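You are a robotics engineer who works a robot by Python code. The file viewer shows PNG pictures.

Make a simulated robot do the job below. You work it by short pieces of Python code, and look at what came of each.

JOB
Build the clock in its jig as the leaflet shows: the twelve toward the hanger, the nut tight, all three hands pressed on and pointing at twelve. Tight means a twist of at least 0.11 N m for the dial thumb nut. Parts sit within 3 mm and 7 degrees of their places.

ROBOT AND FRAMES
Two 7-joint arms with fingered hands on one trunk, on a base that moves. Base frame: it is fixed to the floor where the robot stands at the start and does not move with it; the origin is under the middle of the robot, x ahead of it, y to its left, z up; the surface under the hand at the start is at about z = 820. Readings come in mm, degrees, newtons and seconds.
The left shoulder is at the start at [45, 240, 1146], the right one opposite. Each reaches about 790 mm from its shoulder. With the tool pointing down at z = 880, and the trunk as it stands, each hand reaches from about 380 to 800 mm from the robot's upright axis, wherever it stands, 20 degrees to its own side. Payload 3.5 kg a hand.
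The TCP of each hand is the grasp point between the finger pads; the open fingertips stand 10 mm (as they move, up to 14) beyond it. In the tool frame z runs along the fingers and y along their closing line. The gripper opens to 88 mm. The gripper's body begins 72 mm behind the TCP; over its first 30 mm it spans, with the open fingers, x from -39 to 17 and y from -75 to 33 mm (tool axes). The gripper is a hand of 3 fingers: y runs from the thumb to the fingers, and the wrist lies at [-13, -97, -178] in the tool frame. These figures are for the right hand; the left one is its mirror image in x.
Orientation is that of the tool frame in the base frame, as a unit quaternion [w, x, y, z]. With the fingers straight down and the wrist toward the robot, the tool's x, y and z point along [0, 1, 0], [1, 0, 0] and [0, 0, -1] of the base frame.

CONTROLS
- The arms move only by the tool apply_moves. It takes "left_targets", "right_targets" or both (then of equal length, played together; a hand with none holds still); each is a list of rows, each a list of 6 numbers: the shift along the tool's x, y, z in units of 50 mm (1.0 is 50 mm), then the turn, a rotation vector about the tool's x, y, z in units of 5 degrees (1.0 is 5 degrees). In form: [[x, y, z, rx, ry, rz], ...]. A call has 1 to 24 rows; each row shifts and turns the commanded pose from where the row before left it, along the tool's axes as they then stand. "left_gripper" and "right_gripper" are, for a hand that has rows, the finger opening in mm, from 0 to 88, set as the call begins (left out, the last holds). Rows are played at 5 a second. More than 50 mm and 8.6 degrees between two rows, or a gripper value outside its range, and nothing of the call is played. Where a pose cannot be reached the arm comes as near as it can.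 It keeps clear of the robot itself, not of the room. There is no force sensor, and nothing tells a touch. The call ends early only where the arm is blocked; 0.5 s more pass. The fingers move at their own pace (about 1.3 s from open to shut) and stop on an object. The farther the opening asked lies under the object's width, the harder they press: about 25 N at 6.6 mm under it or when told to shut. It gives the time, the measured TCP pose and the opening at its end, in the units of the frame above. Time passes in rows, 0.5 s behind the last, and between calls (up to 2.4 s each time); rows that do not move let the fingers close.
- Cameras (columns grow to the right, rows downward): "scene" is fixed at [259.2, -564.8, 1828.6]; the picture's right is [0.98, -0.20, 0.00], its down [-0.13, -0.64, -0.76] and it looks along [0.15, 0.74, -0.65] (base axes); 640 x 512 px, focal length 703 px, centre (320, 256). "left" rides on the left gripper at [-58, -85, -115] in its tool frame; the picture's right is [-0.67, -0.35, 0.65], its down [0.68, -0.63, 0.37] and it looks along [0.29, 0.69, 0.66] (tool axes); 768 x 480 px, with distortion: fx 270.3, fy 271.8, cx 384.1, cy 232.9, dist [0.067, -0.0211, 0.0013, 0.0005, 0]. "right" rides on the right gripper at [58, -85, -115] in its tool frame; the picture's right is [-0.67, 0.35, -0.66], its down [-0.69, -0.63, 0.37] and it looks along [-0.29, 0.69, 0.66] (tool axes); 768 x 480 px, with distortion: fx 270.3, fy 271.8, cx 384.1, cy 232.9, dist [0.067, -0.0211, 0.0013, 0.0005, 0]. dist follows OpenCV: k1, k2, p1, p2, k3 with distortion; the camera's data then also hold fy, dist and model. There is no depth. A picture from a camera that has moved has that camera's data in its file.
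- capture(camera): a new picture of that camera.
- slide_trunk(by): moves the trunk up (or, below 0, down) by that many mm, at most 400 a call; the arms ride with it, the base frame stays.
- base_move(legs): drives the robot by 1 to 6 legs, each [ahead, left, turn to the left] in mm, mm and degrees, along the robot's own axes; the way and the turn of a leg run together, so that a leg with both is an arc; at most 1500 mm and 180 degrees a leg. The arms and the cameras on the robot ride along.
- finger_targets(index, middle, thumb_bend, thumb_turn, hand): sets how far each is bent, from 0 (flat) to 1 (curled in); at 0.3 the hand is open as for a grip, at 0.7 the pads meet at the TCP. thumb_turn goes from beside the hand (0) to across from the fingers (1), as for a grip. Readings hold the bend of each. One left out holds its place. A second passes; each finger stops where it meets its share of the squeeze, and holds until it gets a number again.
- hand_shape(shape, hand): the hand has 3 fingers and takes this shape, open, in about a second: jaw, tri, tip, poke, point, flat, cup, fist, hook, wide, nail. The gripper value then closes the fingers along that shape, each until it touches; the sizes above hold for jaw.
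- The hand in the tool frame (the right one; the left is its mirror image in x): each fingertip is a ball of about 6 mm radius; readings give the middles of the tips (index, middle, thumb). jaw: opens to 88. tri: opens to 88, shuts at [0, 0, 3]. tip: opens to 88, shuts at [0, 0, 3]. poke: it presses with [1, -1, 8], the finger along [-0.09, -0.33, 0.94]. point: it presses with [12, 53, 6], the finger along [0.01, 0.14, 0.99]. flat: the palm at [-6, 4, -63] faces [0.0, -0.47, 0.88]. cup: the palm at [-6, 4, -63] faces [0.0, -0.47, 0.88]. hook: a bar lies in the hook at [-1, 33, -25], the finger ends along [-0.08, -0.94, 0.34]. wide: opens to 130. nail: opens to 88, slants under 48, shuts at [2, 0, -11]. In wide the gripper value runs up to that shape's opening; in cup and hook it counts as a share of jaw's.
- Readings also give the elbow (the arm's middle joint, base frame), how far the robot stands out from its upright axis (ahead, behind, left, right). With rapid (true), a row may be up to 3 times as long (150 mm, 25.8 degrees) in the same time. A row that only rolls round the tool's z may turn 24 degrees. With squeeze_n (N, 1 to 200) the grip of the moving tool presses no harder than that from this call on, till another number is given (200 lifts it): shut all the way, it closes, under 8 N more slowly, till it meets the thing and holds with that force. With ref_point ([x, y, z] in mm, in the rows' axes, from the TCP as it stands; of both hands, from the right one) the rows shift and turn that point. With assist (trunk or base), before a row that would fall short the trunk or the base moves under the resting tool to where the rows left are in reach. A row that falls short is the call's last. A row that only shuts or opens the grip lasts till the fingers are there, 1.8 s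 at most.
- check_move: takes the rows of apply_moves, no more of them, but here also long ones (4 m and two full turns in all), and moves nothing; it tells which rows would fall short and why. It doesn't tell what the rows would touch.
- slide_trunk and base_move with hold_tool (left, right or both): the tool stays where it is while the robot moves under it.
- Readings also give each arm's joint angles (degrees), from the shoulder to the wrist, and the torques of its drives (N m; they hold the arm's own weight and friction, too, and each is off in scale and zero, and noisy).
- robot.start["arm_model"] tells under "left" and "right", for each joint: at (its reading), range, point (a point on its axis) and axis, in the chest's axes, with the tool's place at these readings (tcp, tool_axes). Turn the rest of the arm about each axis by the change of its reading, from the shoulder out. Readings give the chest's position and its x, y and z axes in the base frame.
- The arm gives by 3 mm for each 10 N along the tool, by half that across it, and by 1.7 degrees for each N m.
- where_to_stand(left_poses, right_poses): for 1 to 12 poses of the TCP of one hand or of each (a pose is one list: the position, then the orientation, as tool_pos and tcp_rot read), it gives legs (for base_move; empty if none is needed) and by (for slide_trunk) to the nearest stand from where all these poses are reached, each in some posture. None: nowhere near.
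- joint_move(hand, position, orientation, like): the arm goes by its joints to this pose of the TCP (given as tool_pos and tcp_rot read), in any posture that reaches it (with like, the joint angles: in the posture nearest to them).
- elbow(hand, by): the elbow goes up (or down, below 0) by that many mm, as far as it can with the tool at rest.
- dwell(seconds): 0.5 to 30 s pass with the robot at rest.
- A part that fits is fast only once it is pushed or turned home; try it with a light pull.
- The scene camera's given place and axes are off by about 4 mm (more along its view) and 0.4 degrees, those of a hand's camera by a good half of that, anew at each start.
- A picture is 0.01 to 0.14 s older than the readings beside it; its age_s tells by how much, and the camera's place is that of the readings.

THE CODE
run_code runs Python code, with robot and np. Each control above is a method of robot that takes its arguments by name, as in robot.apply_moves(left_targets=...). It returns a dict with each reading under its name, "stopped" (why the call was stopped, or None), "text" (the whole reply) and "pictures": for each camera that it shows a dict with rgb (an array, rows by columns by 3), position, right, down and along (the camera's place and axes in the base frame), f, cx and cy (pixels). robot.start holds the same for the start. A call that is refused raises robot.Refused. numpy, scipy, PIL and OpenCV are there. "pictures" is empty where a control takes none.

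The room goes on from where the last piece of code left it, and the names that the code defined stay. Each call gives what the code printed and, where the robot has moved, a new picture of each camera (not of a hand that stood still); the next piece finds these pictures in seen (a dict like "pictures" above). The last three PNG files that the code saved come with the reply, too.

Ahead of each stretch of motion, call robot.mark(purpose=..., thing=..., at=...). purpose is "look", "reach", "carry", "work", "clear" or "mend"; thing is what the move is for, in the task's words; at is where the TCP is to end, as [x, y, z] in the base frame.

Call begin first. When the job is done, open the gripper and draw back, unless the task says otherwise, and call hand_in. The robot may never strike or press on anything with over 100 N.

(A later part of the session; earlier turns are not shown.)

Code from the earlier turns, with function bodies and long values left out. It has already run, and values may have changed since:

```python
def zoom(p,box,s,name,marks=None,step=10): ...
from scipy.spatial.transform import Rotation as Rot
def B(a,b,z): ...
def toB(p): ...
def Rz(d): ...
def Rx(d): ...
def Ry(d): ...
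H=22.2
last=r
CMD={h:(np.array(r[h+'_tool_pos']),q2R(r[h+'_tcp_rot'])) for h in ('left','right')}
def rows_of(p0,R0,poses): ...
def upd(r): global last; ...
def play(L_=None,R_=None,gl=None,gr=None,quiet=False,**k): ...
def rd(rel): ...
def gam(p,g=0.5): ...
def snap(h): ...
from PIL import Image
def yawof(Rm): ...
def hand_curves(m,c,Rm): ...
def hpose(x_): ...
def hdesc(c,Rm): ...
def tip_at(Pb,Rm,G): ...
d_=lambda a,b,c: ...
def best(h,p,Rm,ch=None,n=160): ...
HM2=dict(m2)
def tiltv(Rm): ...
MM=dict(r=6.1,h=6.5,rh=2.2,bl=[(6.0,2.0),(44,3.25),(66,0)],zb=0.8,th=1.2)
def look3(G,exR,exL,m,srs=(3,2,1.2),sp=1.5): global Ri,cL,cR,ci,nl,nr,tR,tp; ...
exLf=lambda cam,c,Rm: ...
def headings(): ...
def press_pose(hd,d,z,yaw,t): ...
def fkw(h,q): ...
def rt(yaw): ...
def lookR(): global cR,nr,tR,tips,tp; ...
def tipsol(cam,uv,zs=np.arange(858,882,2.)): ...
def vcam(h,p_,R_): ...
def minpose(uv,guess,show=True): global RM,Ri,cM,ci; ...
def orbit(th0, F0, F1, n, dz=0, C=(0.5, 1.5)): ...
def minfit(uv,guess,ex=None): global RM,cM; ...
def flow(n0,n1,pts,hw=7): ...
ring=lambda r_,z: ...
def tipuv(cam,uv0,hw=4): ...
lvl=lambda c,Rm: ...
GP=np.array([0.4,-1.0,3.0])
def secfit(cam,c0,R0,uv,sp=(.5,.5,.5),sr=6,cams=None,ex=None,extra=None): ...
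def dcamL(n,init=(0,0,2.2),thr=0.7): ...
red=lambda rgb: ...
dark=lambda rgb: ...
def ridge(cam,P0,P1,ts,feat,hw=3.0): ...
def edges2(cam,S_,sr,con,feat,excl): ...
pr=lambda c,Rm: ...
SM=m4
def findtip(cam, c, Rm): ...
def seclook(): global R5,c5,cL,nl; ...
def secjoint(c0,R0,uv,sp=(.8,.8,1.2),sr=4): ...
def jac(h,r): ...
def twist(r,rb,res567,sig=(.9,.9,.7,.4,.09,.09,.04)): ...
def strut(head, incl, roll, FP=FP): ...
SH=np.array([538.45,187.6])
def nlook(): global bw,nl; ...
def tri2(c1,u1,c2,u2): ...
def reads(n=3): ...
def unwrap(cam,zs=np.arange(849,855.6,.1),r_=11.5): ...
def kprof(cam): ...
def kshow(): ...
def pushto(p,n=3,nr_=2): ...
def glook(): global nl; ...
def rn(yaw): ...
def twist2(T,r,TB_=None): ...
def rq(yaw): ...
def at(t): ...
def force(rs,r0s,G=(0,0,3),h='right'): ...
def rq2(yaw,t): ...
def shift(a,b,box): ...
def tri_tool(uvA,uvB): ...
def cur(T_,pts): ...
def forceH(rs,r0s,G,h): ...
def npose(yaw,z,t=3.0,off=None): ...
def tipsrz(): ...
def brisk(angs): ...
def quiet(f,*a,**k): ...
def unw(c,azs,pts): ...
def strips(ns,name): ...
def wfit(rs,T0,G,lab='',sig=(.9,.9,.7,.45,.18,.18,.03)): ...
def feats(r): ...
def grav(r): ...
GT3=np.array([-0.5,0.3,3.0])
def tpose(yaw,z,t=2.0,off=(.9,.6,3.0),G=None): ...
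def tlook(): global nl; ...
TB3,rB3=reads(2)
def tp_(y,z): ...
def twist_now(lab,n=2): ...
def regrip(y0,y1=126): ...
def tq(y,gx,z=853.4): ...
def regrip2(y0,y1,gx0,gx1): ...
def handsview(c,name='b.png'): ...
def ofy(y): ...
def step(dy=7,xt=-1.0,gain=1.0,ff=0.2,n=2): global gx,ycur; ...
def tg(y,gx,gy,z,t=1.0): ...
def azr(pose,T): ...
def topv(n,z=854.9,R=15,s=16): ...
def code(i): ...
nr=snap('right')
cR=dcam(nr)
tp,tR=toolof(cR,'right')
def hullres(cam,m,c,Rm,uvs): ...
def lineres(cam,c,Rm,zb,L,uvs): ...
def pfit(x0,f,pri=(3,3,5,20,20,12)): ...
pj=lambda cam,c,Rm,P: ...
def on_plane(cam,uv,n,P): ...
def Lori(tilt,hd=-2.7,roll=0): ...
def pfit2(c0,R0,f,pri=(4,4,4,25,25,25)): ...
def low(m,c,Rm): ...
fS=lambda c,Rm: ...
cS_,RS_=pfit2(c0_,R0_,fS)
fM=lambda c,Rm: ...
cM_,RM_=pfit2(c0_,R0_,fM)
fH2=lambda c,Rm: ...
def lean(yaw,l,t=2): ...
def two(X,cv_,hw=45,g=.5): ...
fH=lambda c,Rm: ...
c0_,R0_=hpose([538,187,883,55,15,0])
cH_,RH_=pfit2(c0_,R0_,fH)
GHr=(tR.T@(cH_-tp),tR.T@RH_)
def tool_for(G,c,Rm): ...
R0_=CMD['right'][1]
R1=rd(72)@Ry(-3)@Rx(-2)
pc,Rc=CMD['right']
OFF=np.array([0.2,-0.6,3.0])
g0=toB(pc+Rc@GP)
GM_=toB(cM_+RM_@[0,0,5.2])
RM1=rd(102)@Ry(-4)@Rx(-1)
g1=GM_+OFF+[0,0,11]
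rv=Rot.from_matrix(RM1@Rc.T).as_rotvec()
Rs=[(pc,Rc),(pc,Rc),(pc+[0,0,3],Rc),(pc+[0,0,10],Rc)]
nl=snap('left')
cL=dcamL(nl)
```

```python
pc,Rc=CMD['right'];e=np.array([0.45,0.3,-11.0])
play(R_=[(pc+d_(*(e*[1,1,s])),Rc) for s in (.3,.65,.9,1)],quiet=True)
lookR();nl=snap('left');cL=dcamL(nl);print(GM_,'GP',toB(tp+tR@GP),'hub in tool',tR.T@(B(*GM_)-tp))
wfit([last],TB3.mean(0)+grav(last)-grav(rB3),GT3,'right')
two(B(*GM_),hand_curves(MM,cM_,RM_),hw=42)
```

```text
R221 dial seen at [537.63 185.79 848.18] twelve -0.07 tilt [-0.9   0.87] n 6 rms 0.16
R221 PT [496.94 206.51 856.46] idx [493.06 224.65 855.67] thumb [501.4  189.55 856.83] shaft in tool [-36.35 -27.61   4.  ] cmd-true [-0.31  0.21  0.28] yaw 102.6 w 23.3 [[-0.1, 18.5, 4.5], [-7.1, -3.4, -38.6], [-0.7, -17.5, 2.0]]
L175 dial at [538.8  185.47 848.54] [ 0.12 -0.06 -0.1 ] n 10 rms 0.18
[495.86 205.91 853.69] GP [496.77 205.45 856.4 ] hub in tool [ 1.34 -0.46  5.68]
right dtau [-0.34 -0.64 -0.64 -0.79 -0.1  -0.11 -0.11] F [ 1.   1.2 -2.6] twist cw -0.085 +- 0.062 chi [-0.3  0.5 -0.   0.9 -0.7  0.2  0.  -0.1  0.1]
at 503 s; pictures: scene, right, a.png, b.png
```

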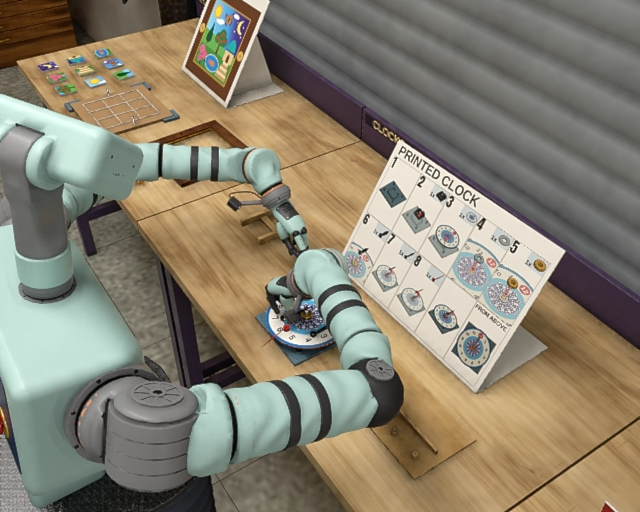

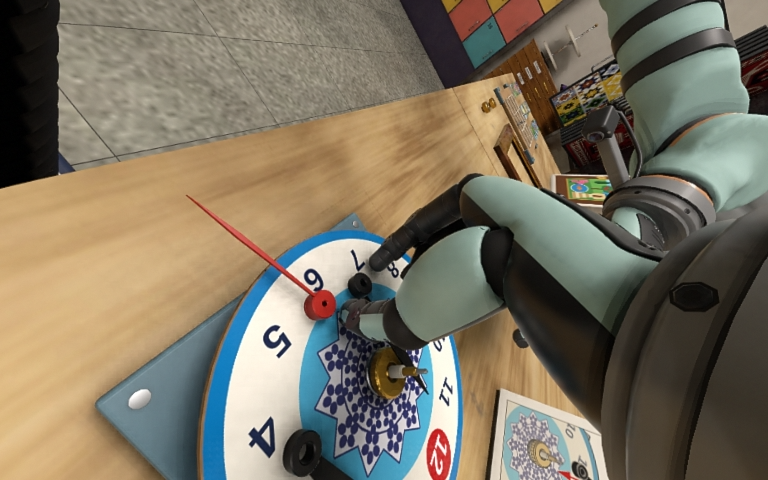

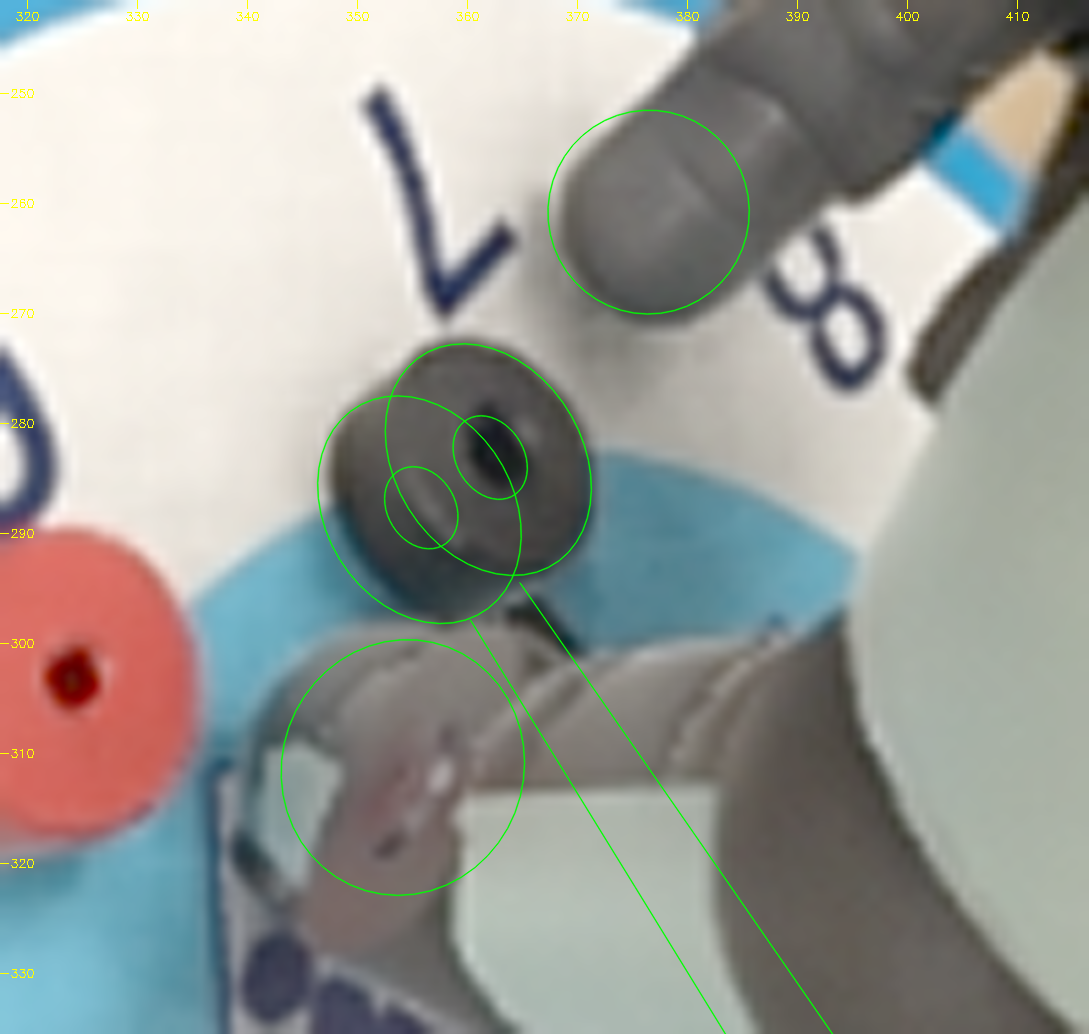

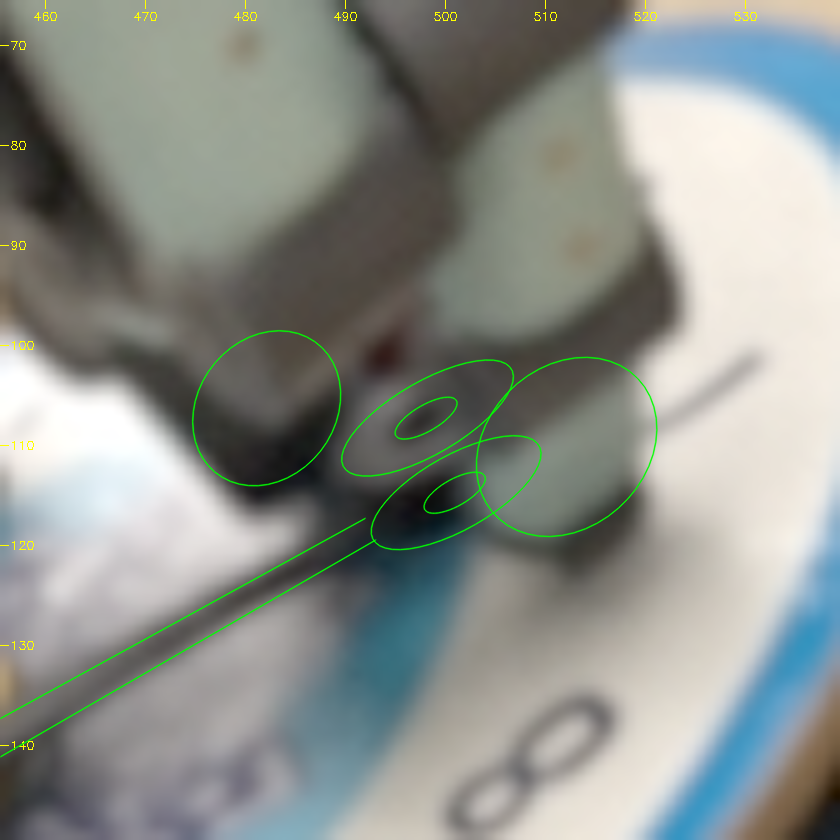

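```python
pc,Rc=CMD['right'];g0=toB(pc+Rc@GP)+[-.5,.3,.7];R1=Rc@Rx(-1.5)
play(R_=[tip_at(g0,R1,GP)]*6,gr=0,squeeze_n=4,quiet=True)
print(last['right_fingertips'],last['right_gripper_width'])
lookR();nl=snap('left');cL=dcamL(nl);two(B(*GM_),hand_curves(MM,cM_,RM_),hw=60)
```

```text
[[2.2, 1.8, 2.9], [-6.9, -2.3, -45.9], [0.7, -8.2, 2.3]] 1.6
R222 dial seen at [539.25 186.76 847.3 ] twelve 0.03 tilt [-0.26  0.23] n 8 rms 0.17
R222 PT [496.7  206.46 855.09] idx [494.16 207.73 855.13] thumb [497.77 198.27 855.35] shaft in tool [-36.6  -27.6    4.02] cmd-true [-0.54  0.52  2.37] yaw 102.6 w 1.6 [[2.2, 1.8, 2.9], [-6.9, -2.3, -45.9], [0.7, -8.2, 2.3]]
L176 dial at [538.55 186.15 848.78] [ 0.06  0.01 -0.29] n 9 rms 0.14
at 505 s; pictures: scene, right, a.png, b.png
```

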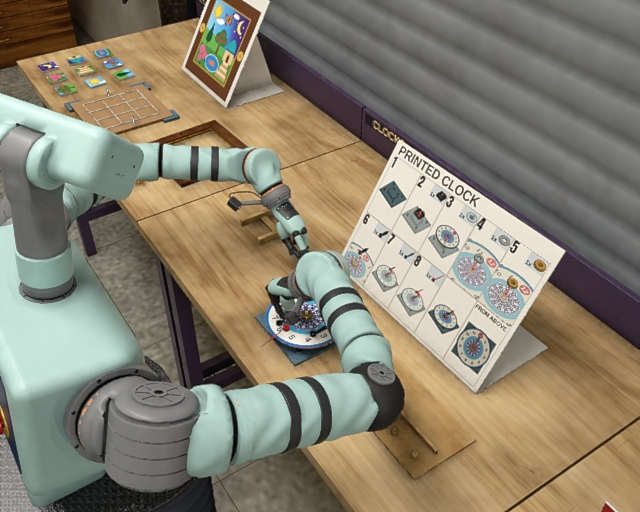

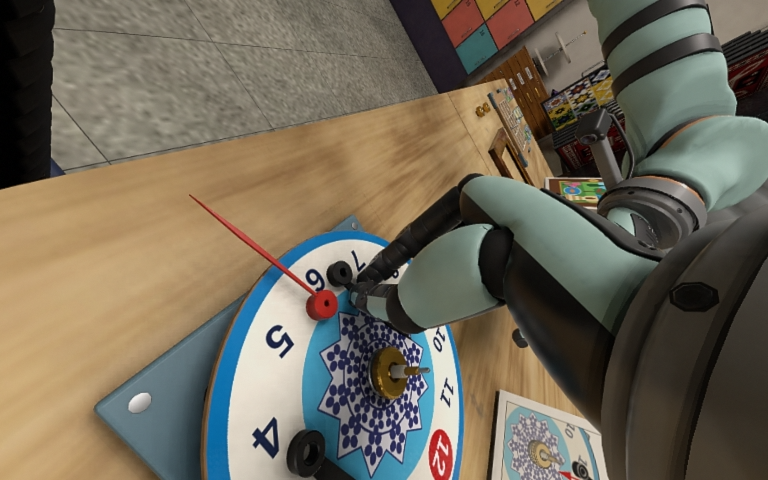

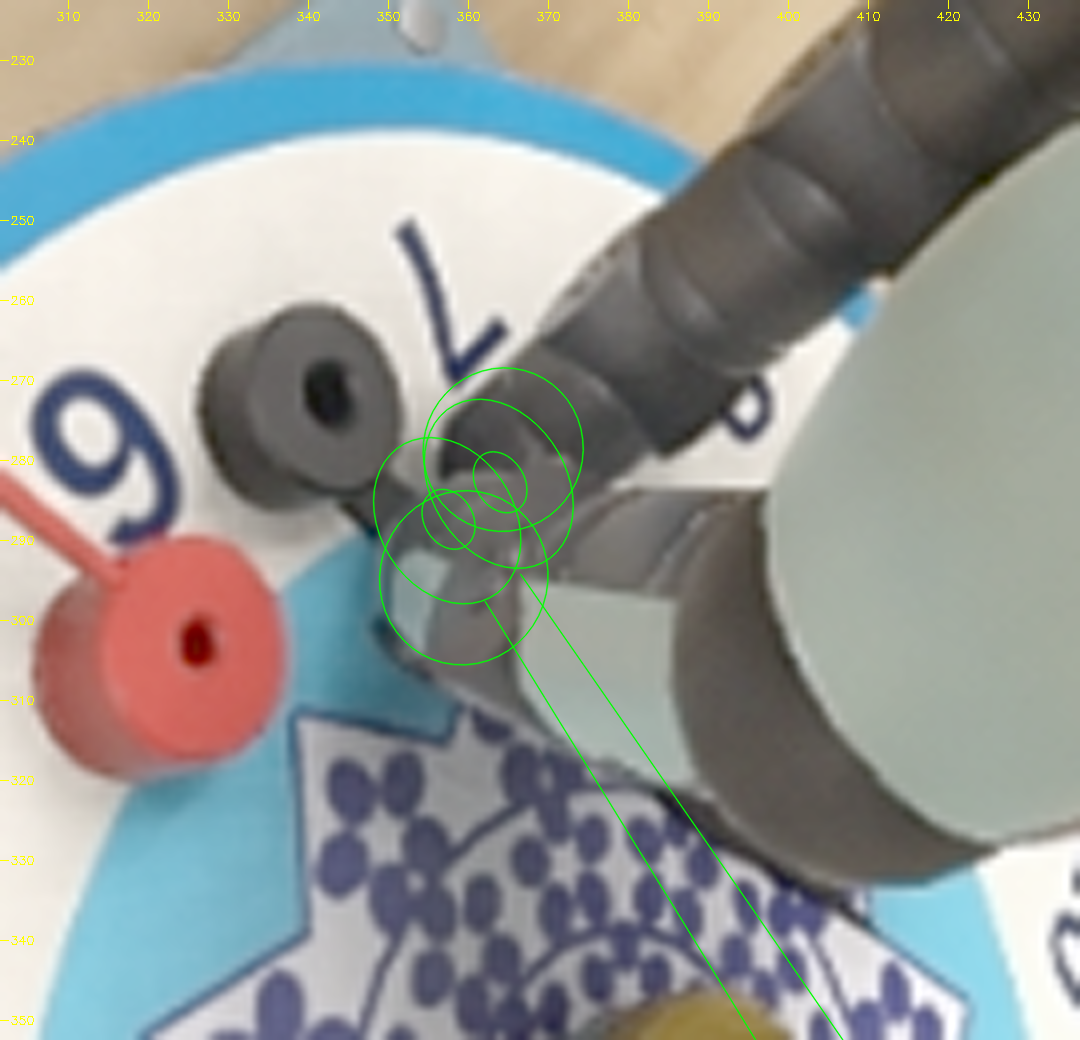

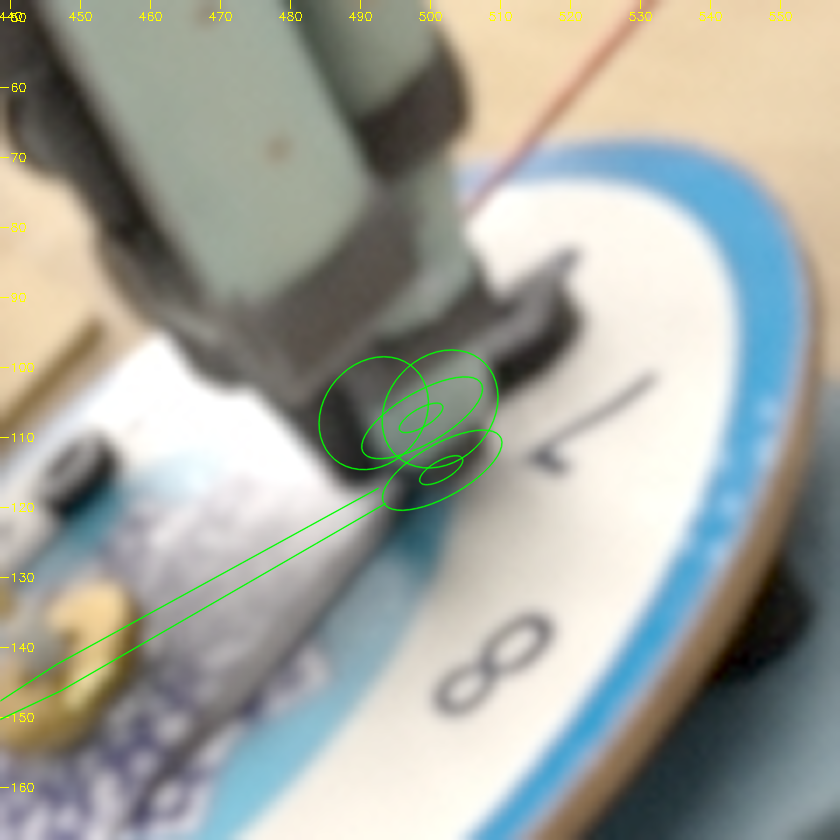

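```python
pc,Rc=CMD['right'];g0=toB(pc+Rc@GP)
R1=rq2(127,1);g1=np.array([*SH,897.])+[0.4,0.3,3.0];rv=Rot.from_matrix(R1@Rc.T).as_rotvec()
robot.mark(purpose="reach",thing="dial thumb nut",at=[float(v) for v in B(*SH,864)])
Rs=[(pc+[0,0,.3],Rc),(pc+[0,0,1],Rc),(pc+[0,0,5],Rc),(pc+[0,0,13],Rc)]
for s,z in zip((.08,.3,.58,.84,1),(881,890,896,899,900)):
    P_=g0+(g1-g0)*s;P_[2]=z;Rs.append(tip_at(P_,Rot.from_rotvec(rv*s).as_matrix()@Rc,GP))
play(R_=Rs,gr=20,quiet=True)
lookR();nl=snap('left');cL=dcamL(nl)
Image.fromarray(zoom(gam(cR,.6),(200,170,460,420),4,None)).save('a.png')
Image.fromarray(zoom(gam(cL,.6),(390,50,560,200),7,None)).save('b.png')
```

```text
R223 dial seen at [538.35 185.24 848.32] twelve 0.81 tilt [0.52 0.14] n 14 rms 0.19
R223 PT [537.54 188.91 896.69] idx [528.62 201.47 896.74] thumb [547.8  175.21 897.21] shaft in tool [ 0.11 -1.67  2.96] cmd-true [1.03 0.05 3.33] yaw 126.5 w 21.7 [[-0.3, 15.4, 3.3], [-6.6, -2.7, -39.4], [-0.1, -17.1, 2.1]]
L177 dial at [538.53 187.58 849.92] [0.27 0.21 0.32] n 11 rms 0.31
at 507 s; pictures: scene, right, a.png, b.png
```

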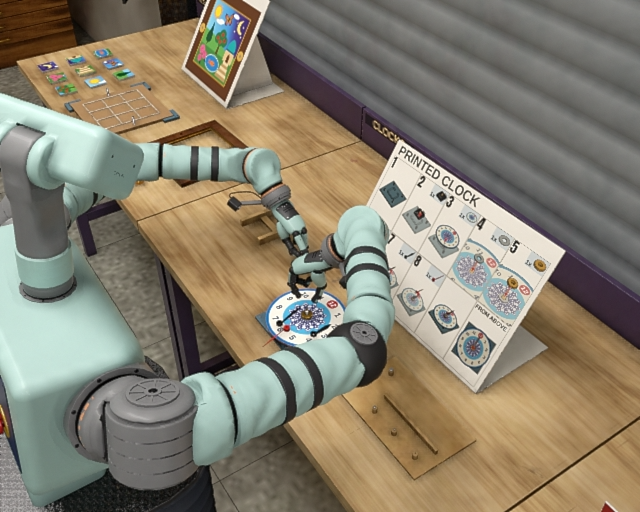

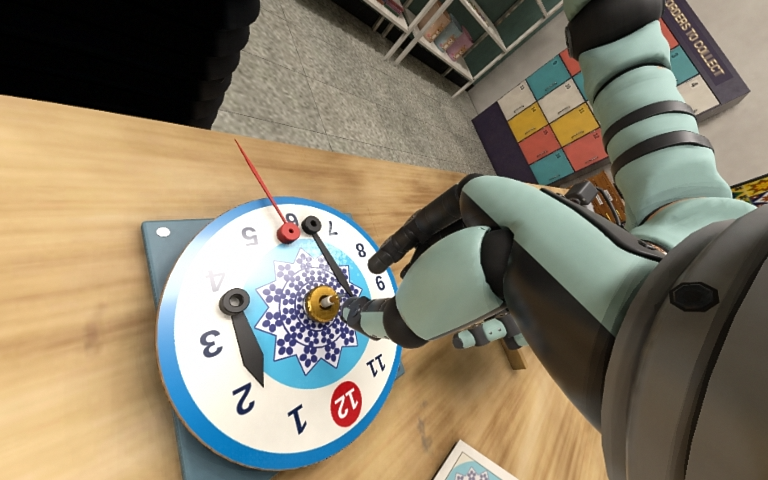

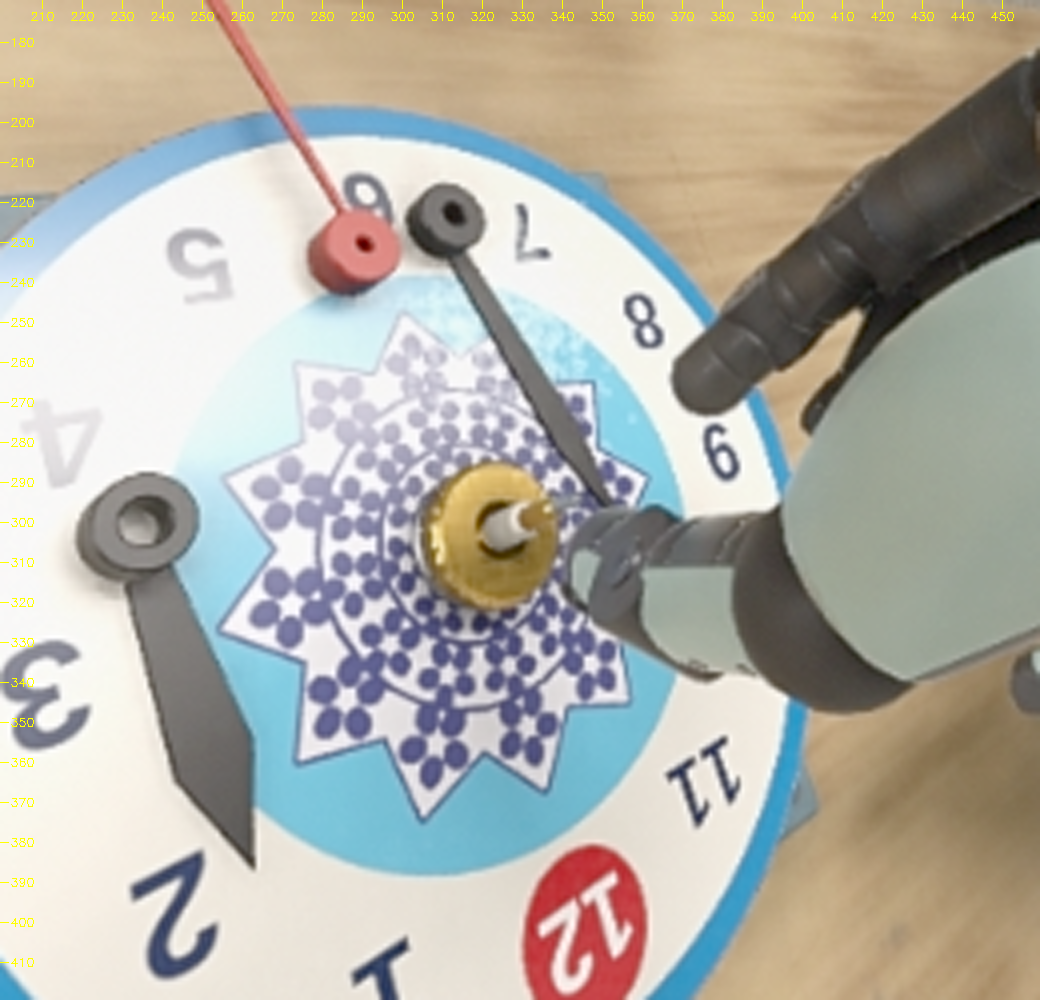

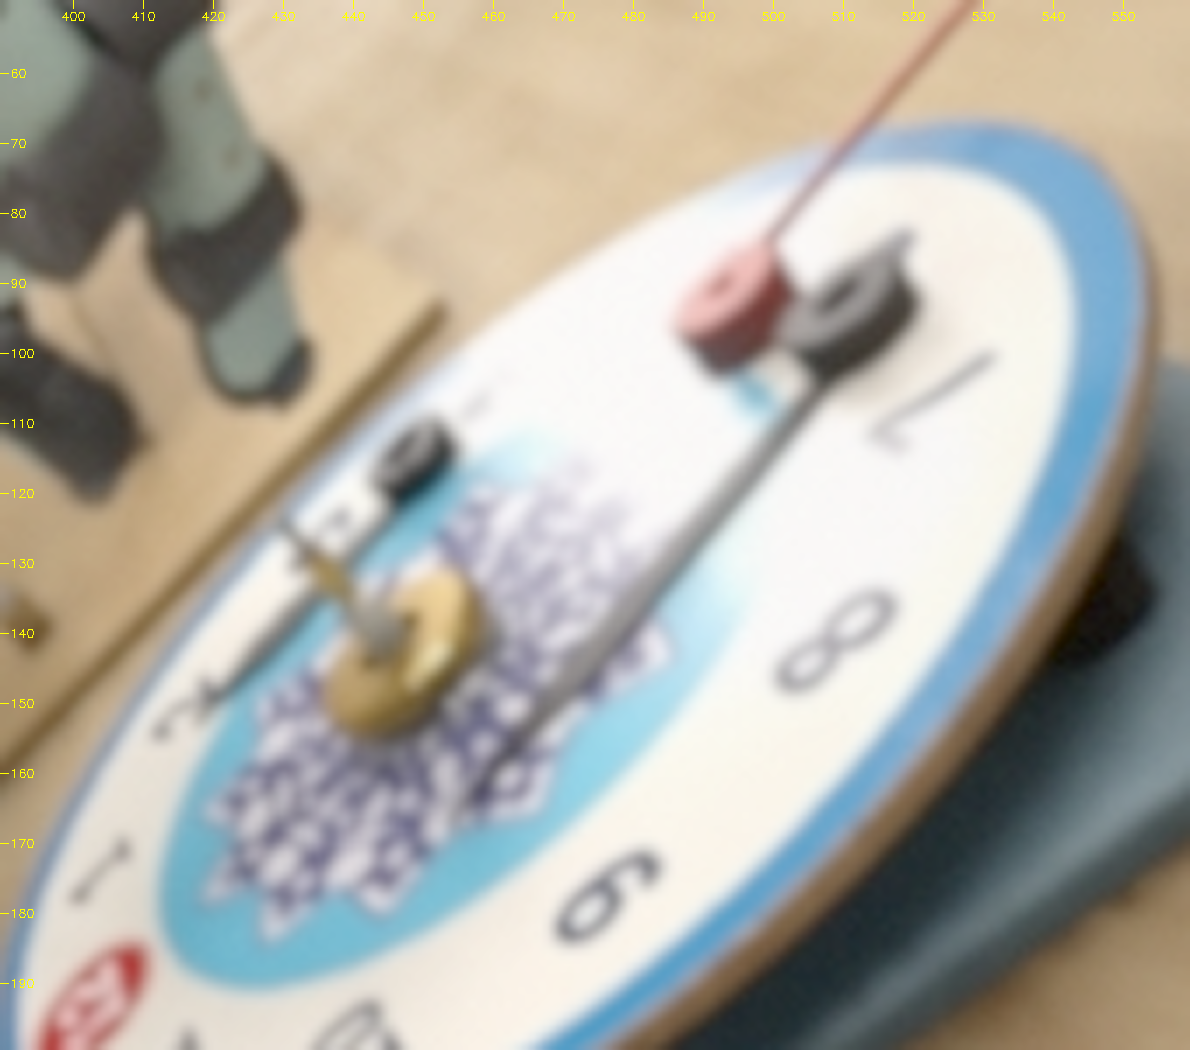

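```python
r=robot.hand_shape(shape='tri',hand='right');upd(r)
Rs=[tg(127,-.6,.4,z) for z in (896,894,891,886,879,872,867,864.5)]
play(R_=Rs,gr=11,squeeze_n=25,quiet=True)
o=tlook();n_before=nr;wfit([last],TB3.mean(0)+grav(last)-grav(rB3),GT3,'open')
```

```text
R224 dial seen at [538.08 186.57 848.96] twelve 0.32 tilt [ 0.35 -0.01] n 10 rms 0.20
R224 PT [539.45 186.95 865.28] idx [527.42 192.34 864.11] thumb [545.52 177.86 866.06] shaft in tool [0.47 1.04 3.02] cmd-true [-0.79  0.86  2.51] yaw 126.9 w 8.9 [[6.4, 11.5, 4.4], [-7.9, 11.1, 3.2], [0.6, -10.9, 2.0]]
idx r 12.0 az 157 z 864.1; mid r 13.0 az 87 z 865.3; thumb r 12.0 az -54 z 866.1; nut in tool [ 0.43  0.91 13.5 ]
open dtau [ 0.   -0.73 -0.26  0.14 -0.11  0.03  0.04] F [-0.3  0.5 -1.1] twist cw 0.059 +- 0.065 chi [-0.5  0.5 -0.  -0.3  0.5  0.1 -0.1 -0.1 -0.1]
at 510 s; pictures: scene, right, a.png, c.png
```

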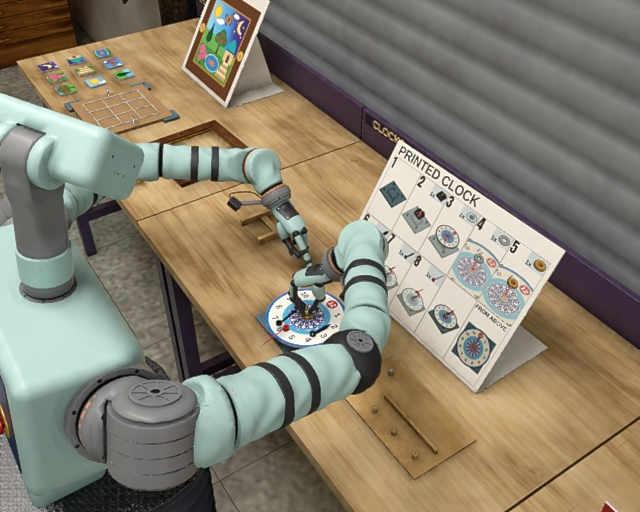

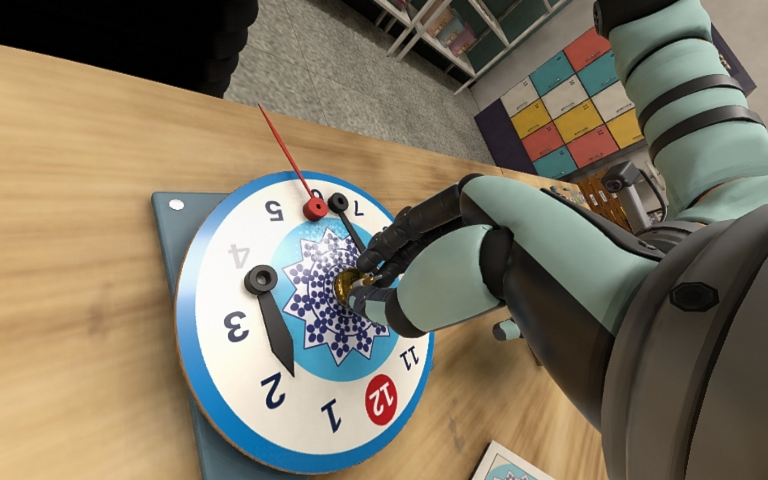

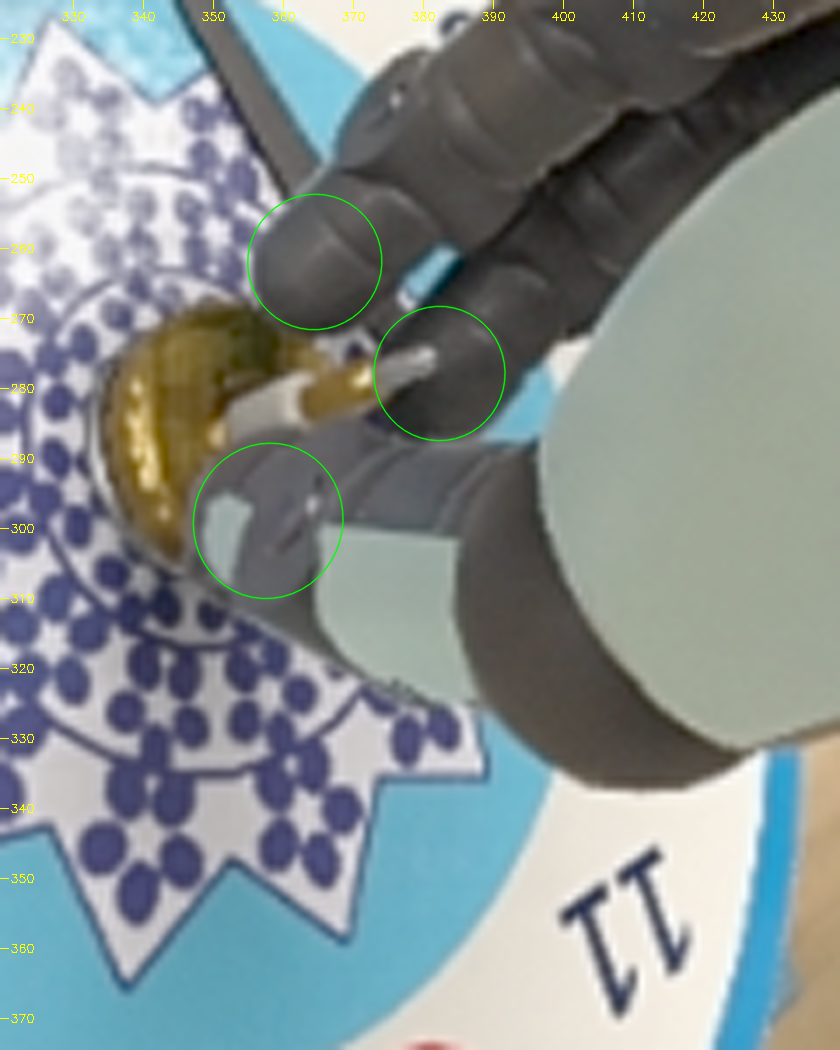

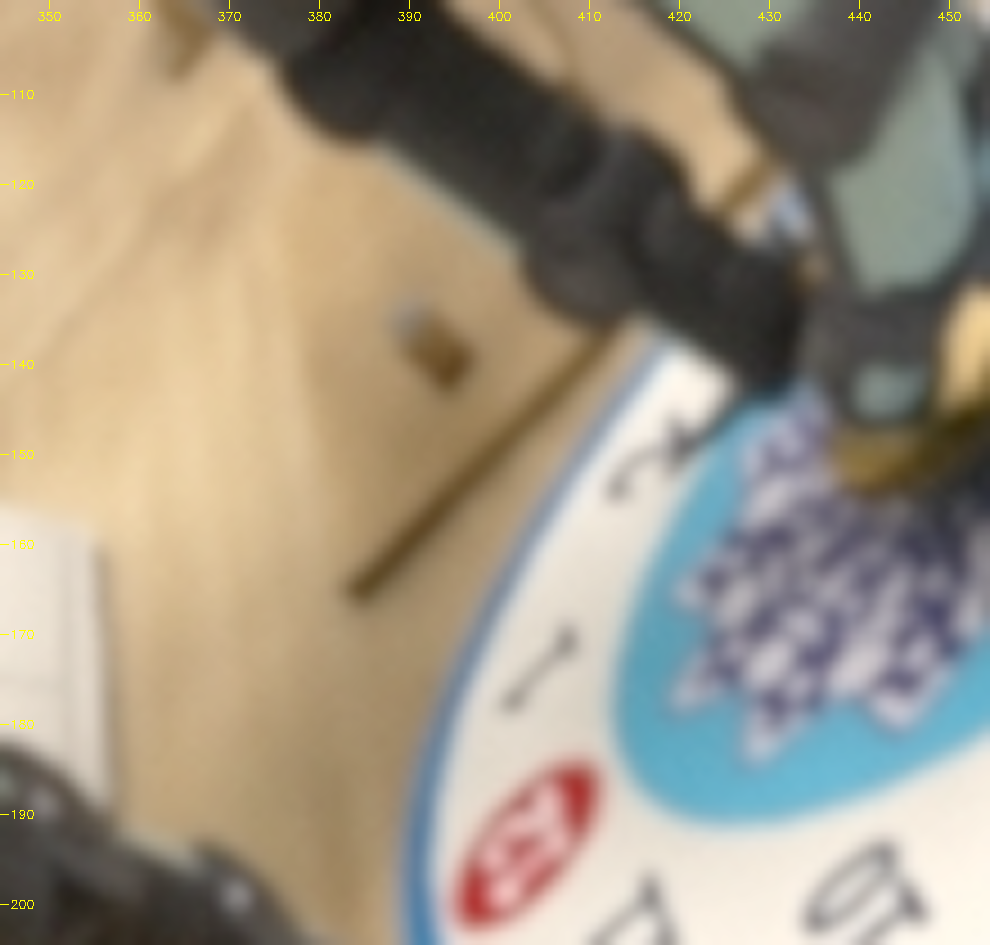

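```python
robot.mark(purpose="work",thing="dial thumb nut",at=[float(v) for v in B(*SH,863)])
play(R_=[tg(127,-1.2,0.1,z) for z in (863.6,862.4,860.5,858,855.8)],gr=4,quiet=True)
twist_now('pressed',1);o=tlook();ns_=[n_before,nr]
```

```text
512.0 3.1 [[6.9, 6.7, 4.2], [-7.5, 8.6, 2.7], [-0.3, -7.4, 2.1]] [8.39, -0.23, 1.76, -0.01, -0.56, -0.55, -0.04]
pressed dtau [-6.8  -2.58 -5.07 -0.85 -1.03 -0.58 -0.13] F [ -2.1   2.5 -16.5] twist cw -0.050 +- 0.065 chi [-0.2  0.1  0.3  0.4 -0.3  0.   0.   0.   0. ]
R225 dial seen at [538.79 185.9  848.58] twelve 0.36 tilt [0.27 0.02] n 10 rms 0.19
R225 PT [538.26 187.79 862.61] idx [528.7  188.95 861.5 ] thumb [542.99 182.08 863.38] shaft in tool [ 0.02 -0.35  2.99] cmd-true [-0.24 -0.11 -3.51] yaw 127.3 w 3.1 [[6.9, 6.7, 4.2], [-7.5, 8.6, 2.7], [-0.3, -7.4, 2.1]]
idx r 9.8 az 172 z 861.5; mid r 11.6 az 87 z 863.1; thumb r 7.1 az -51 z 863.4; nut in tool [-0.02 -0.4  10.8 ]
at 512 s; pictures: scene, right, a.png, c.png
```

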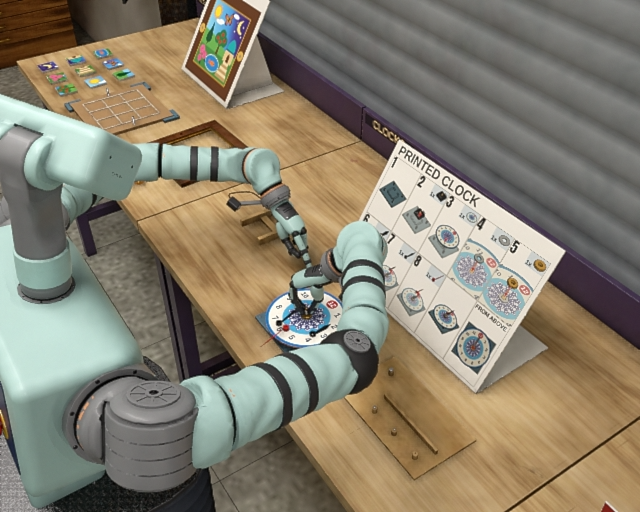

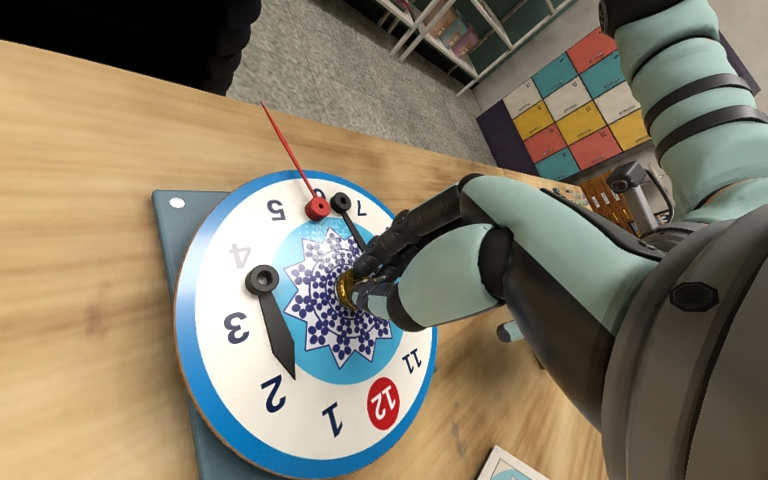

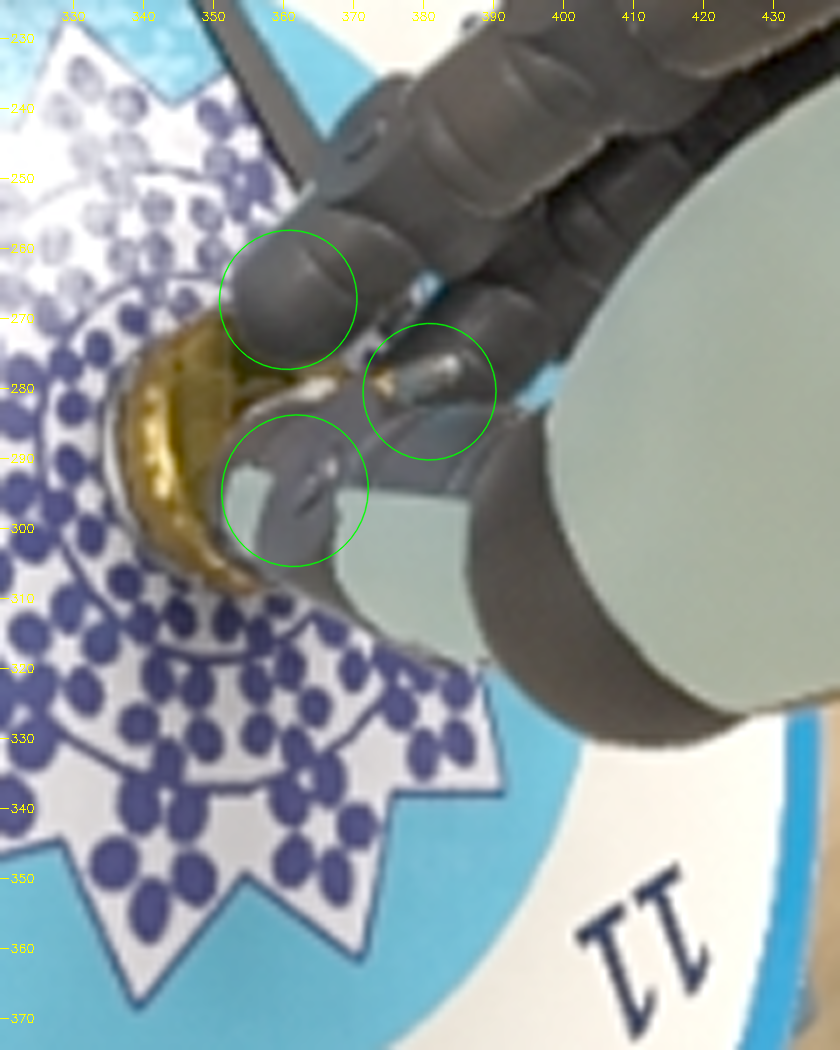

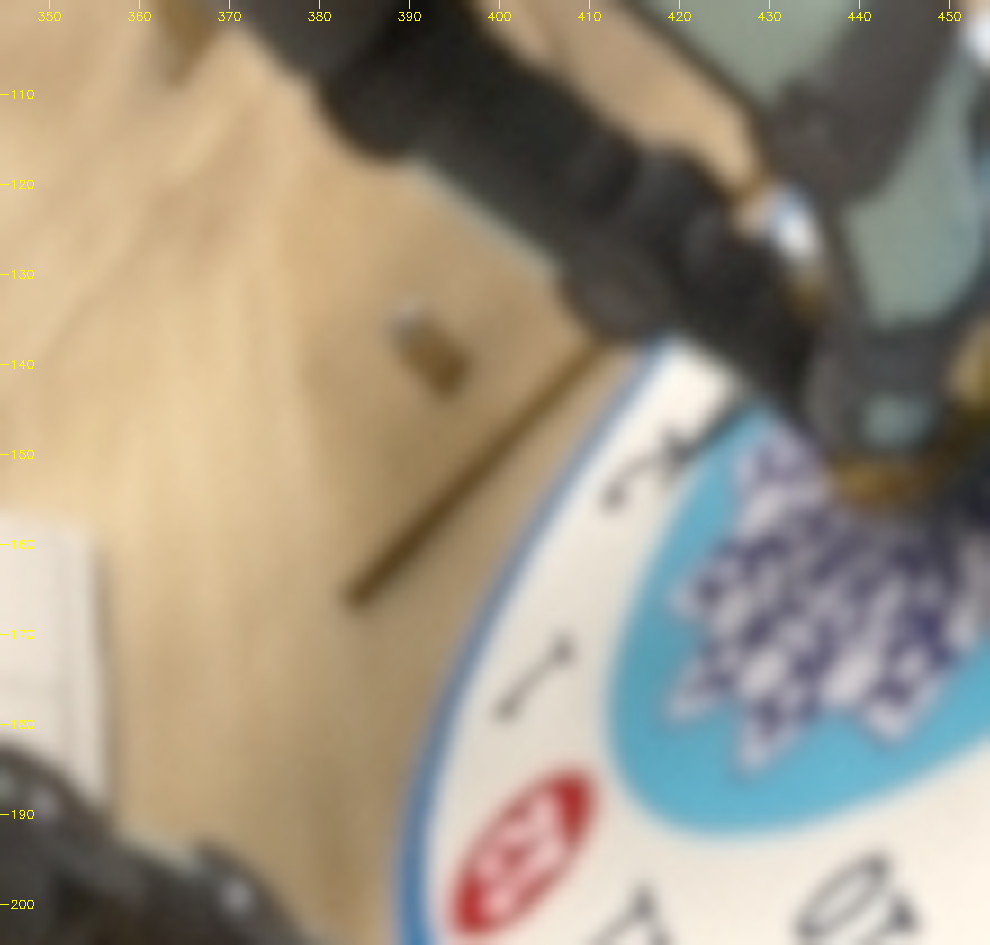

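```python
Rs=[tg(127,-1.1,.9,853),tg(125,-1.0,1.3,850.5)]+[tg(y,-1.0,1.4,850.3) for y in (117,109,101,93,87)]
play(R_=Rs,quiet=True)
twist_now('87',2);o=tlook();ns_.append(nr);strips(['R210']+ns_,'b.png')
```

```text
513.9 5.9 [[8.7, 9.7, 4.2], [-6.6, 5.2, 1.5], [-4.8, -6.2, 0.7]] [2.14, 0.15, -2.3, 0.14, -0.13, -1.62, -0.03]
514.4 5.8 [[8.2, 10.1, 2.8], [-6.8, 4.3, 2.3], [-4.8, -6.2, 0.7]] [2.97, -0.71, -2.23, 0.11, 0.0, -1.42, 0.03]
87 dtau [-12.1   -2.77 -10.07  -0.42  -0.3   -1.71  -0.12] F [ -3.1   4.1 -26.5] twist cw -0.078 +- 0.062 chi [ 0.9 -1.  -0.1 -0.2 -0.3 -0.6  0.1  0.2  0.1]
87 dtau [-11.27  -3.62 -10.    -0.47  -0.17  -1.51  -0.06] F [ -3.1   5.3 -26.3] twist cw -0.021 +- 0.062 chi [ 0.3 -0.6  0.2  0.2 -0.5 -0.4  0.1  0.1  0.1]
R226 dial seen at [537.85 186.1  848.78] twelve 0.16 tilt [0.32 0.33] n 12 rms 0.32
R226 PT [540.28 186.9  861.42] idx [532.52 197.34 861.86] thumb [544.79 180.44 863.57] shaft in tool [1.85 0.52 3.  ] cmd-true [-0.92 -0.01 -7.84] yaw 87.6 w 5.8 [[8.2, 10.1, 2.8], [-6.8, 4.3, 2.3], [-4.8, -6.2, 0.7]]
idx r 11.4 az 121 z 861.9; mid r 9.4 az 20 z 862.3; thumb r 9.6 az -49 z 863.6; nut in tool [1.92 0.41 9.62]
at 514 s; pictures: scene, right, a.png, c.png, b.png
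```

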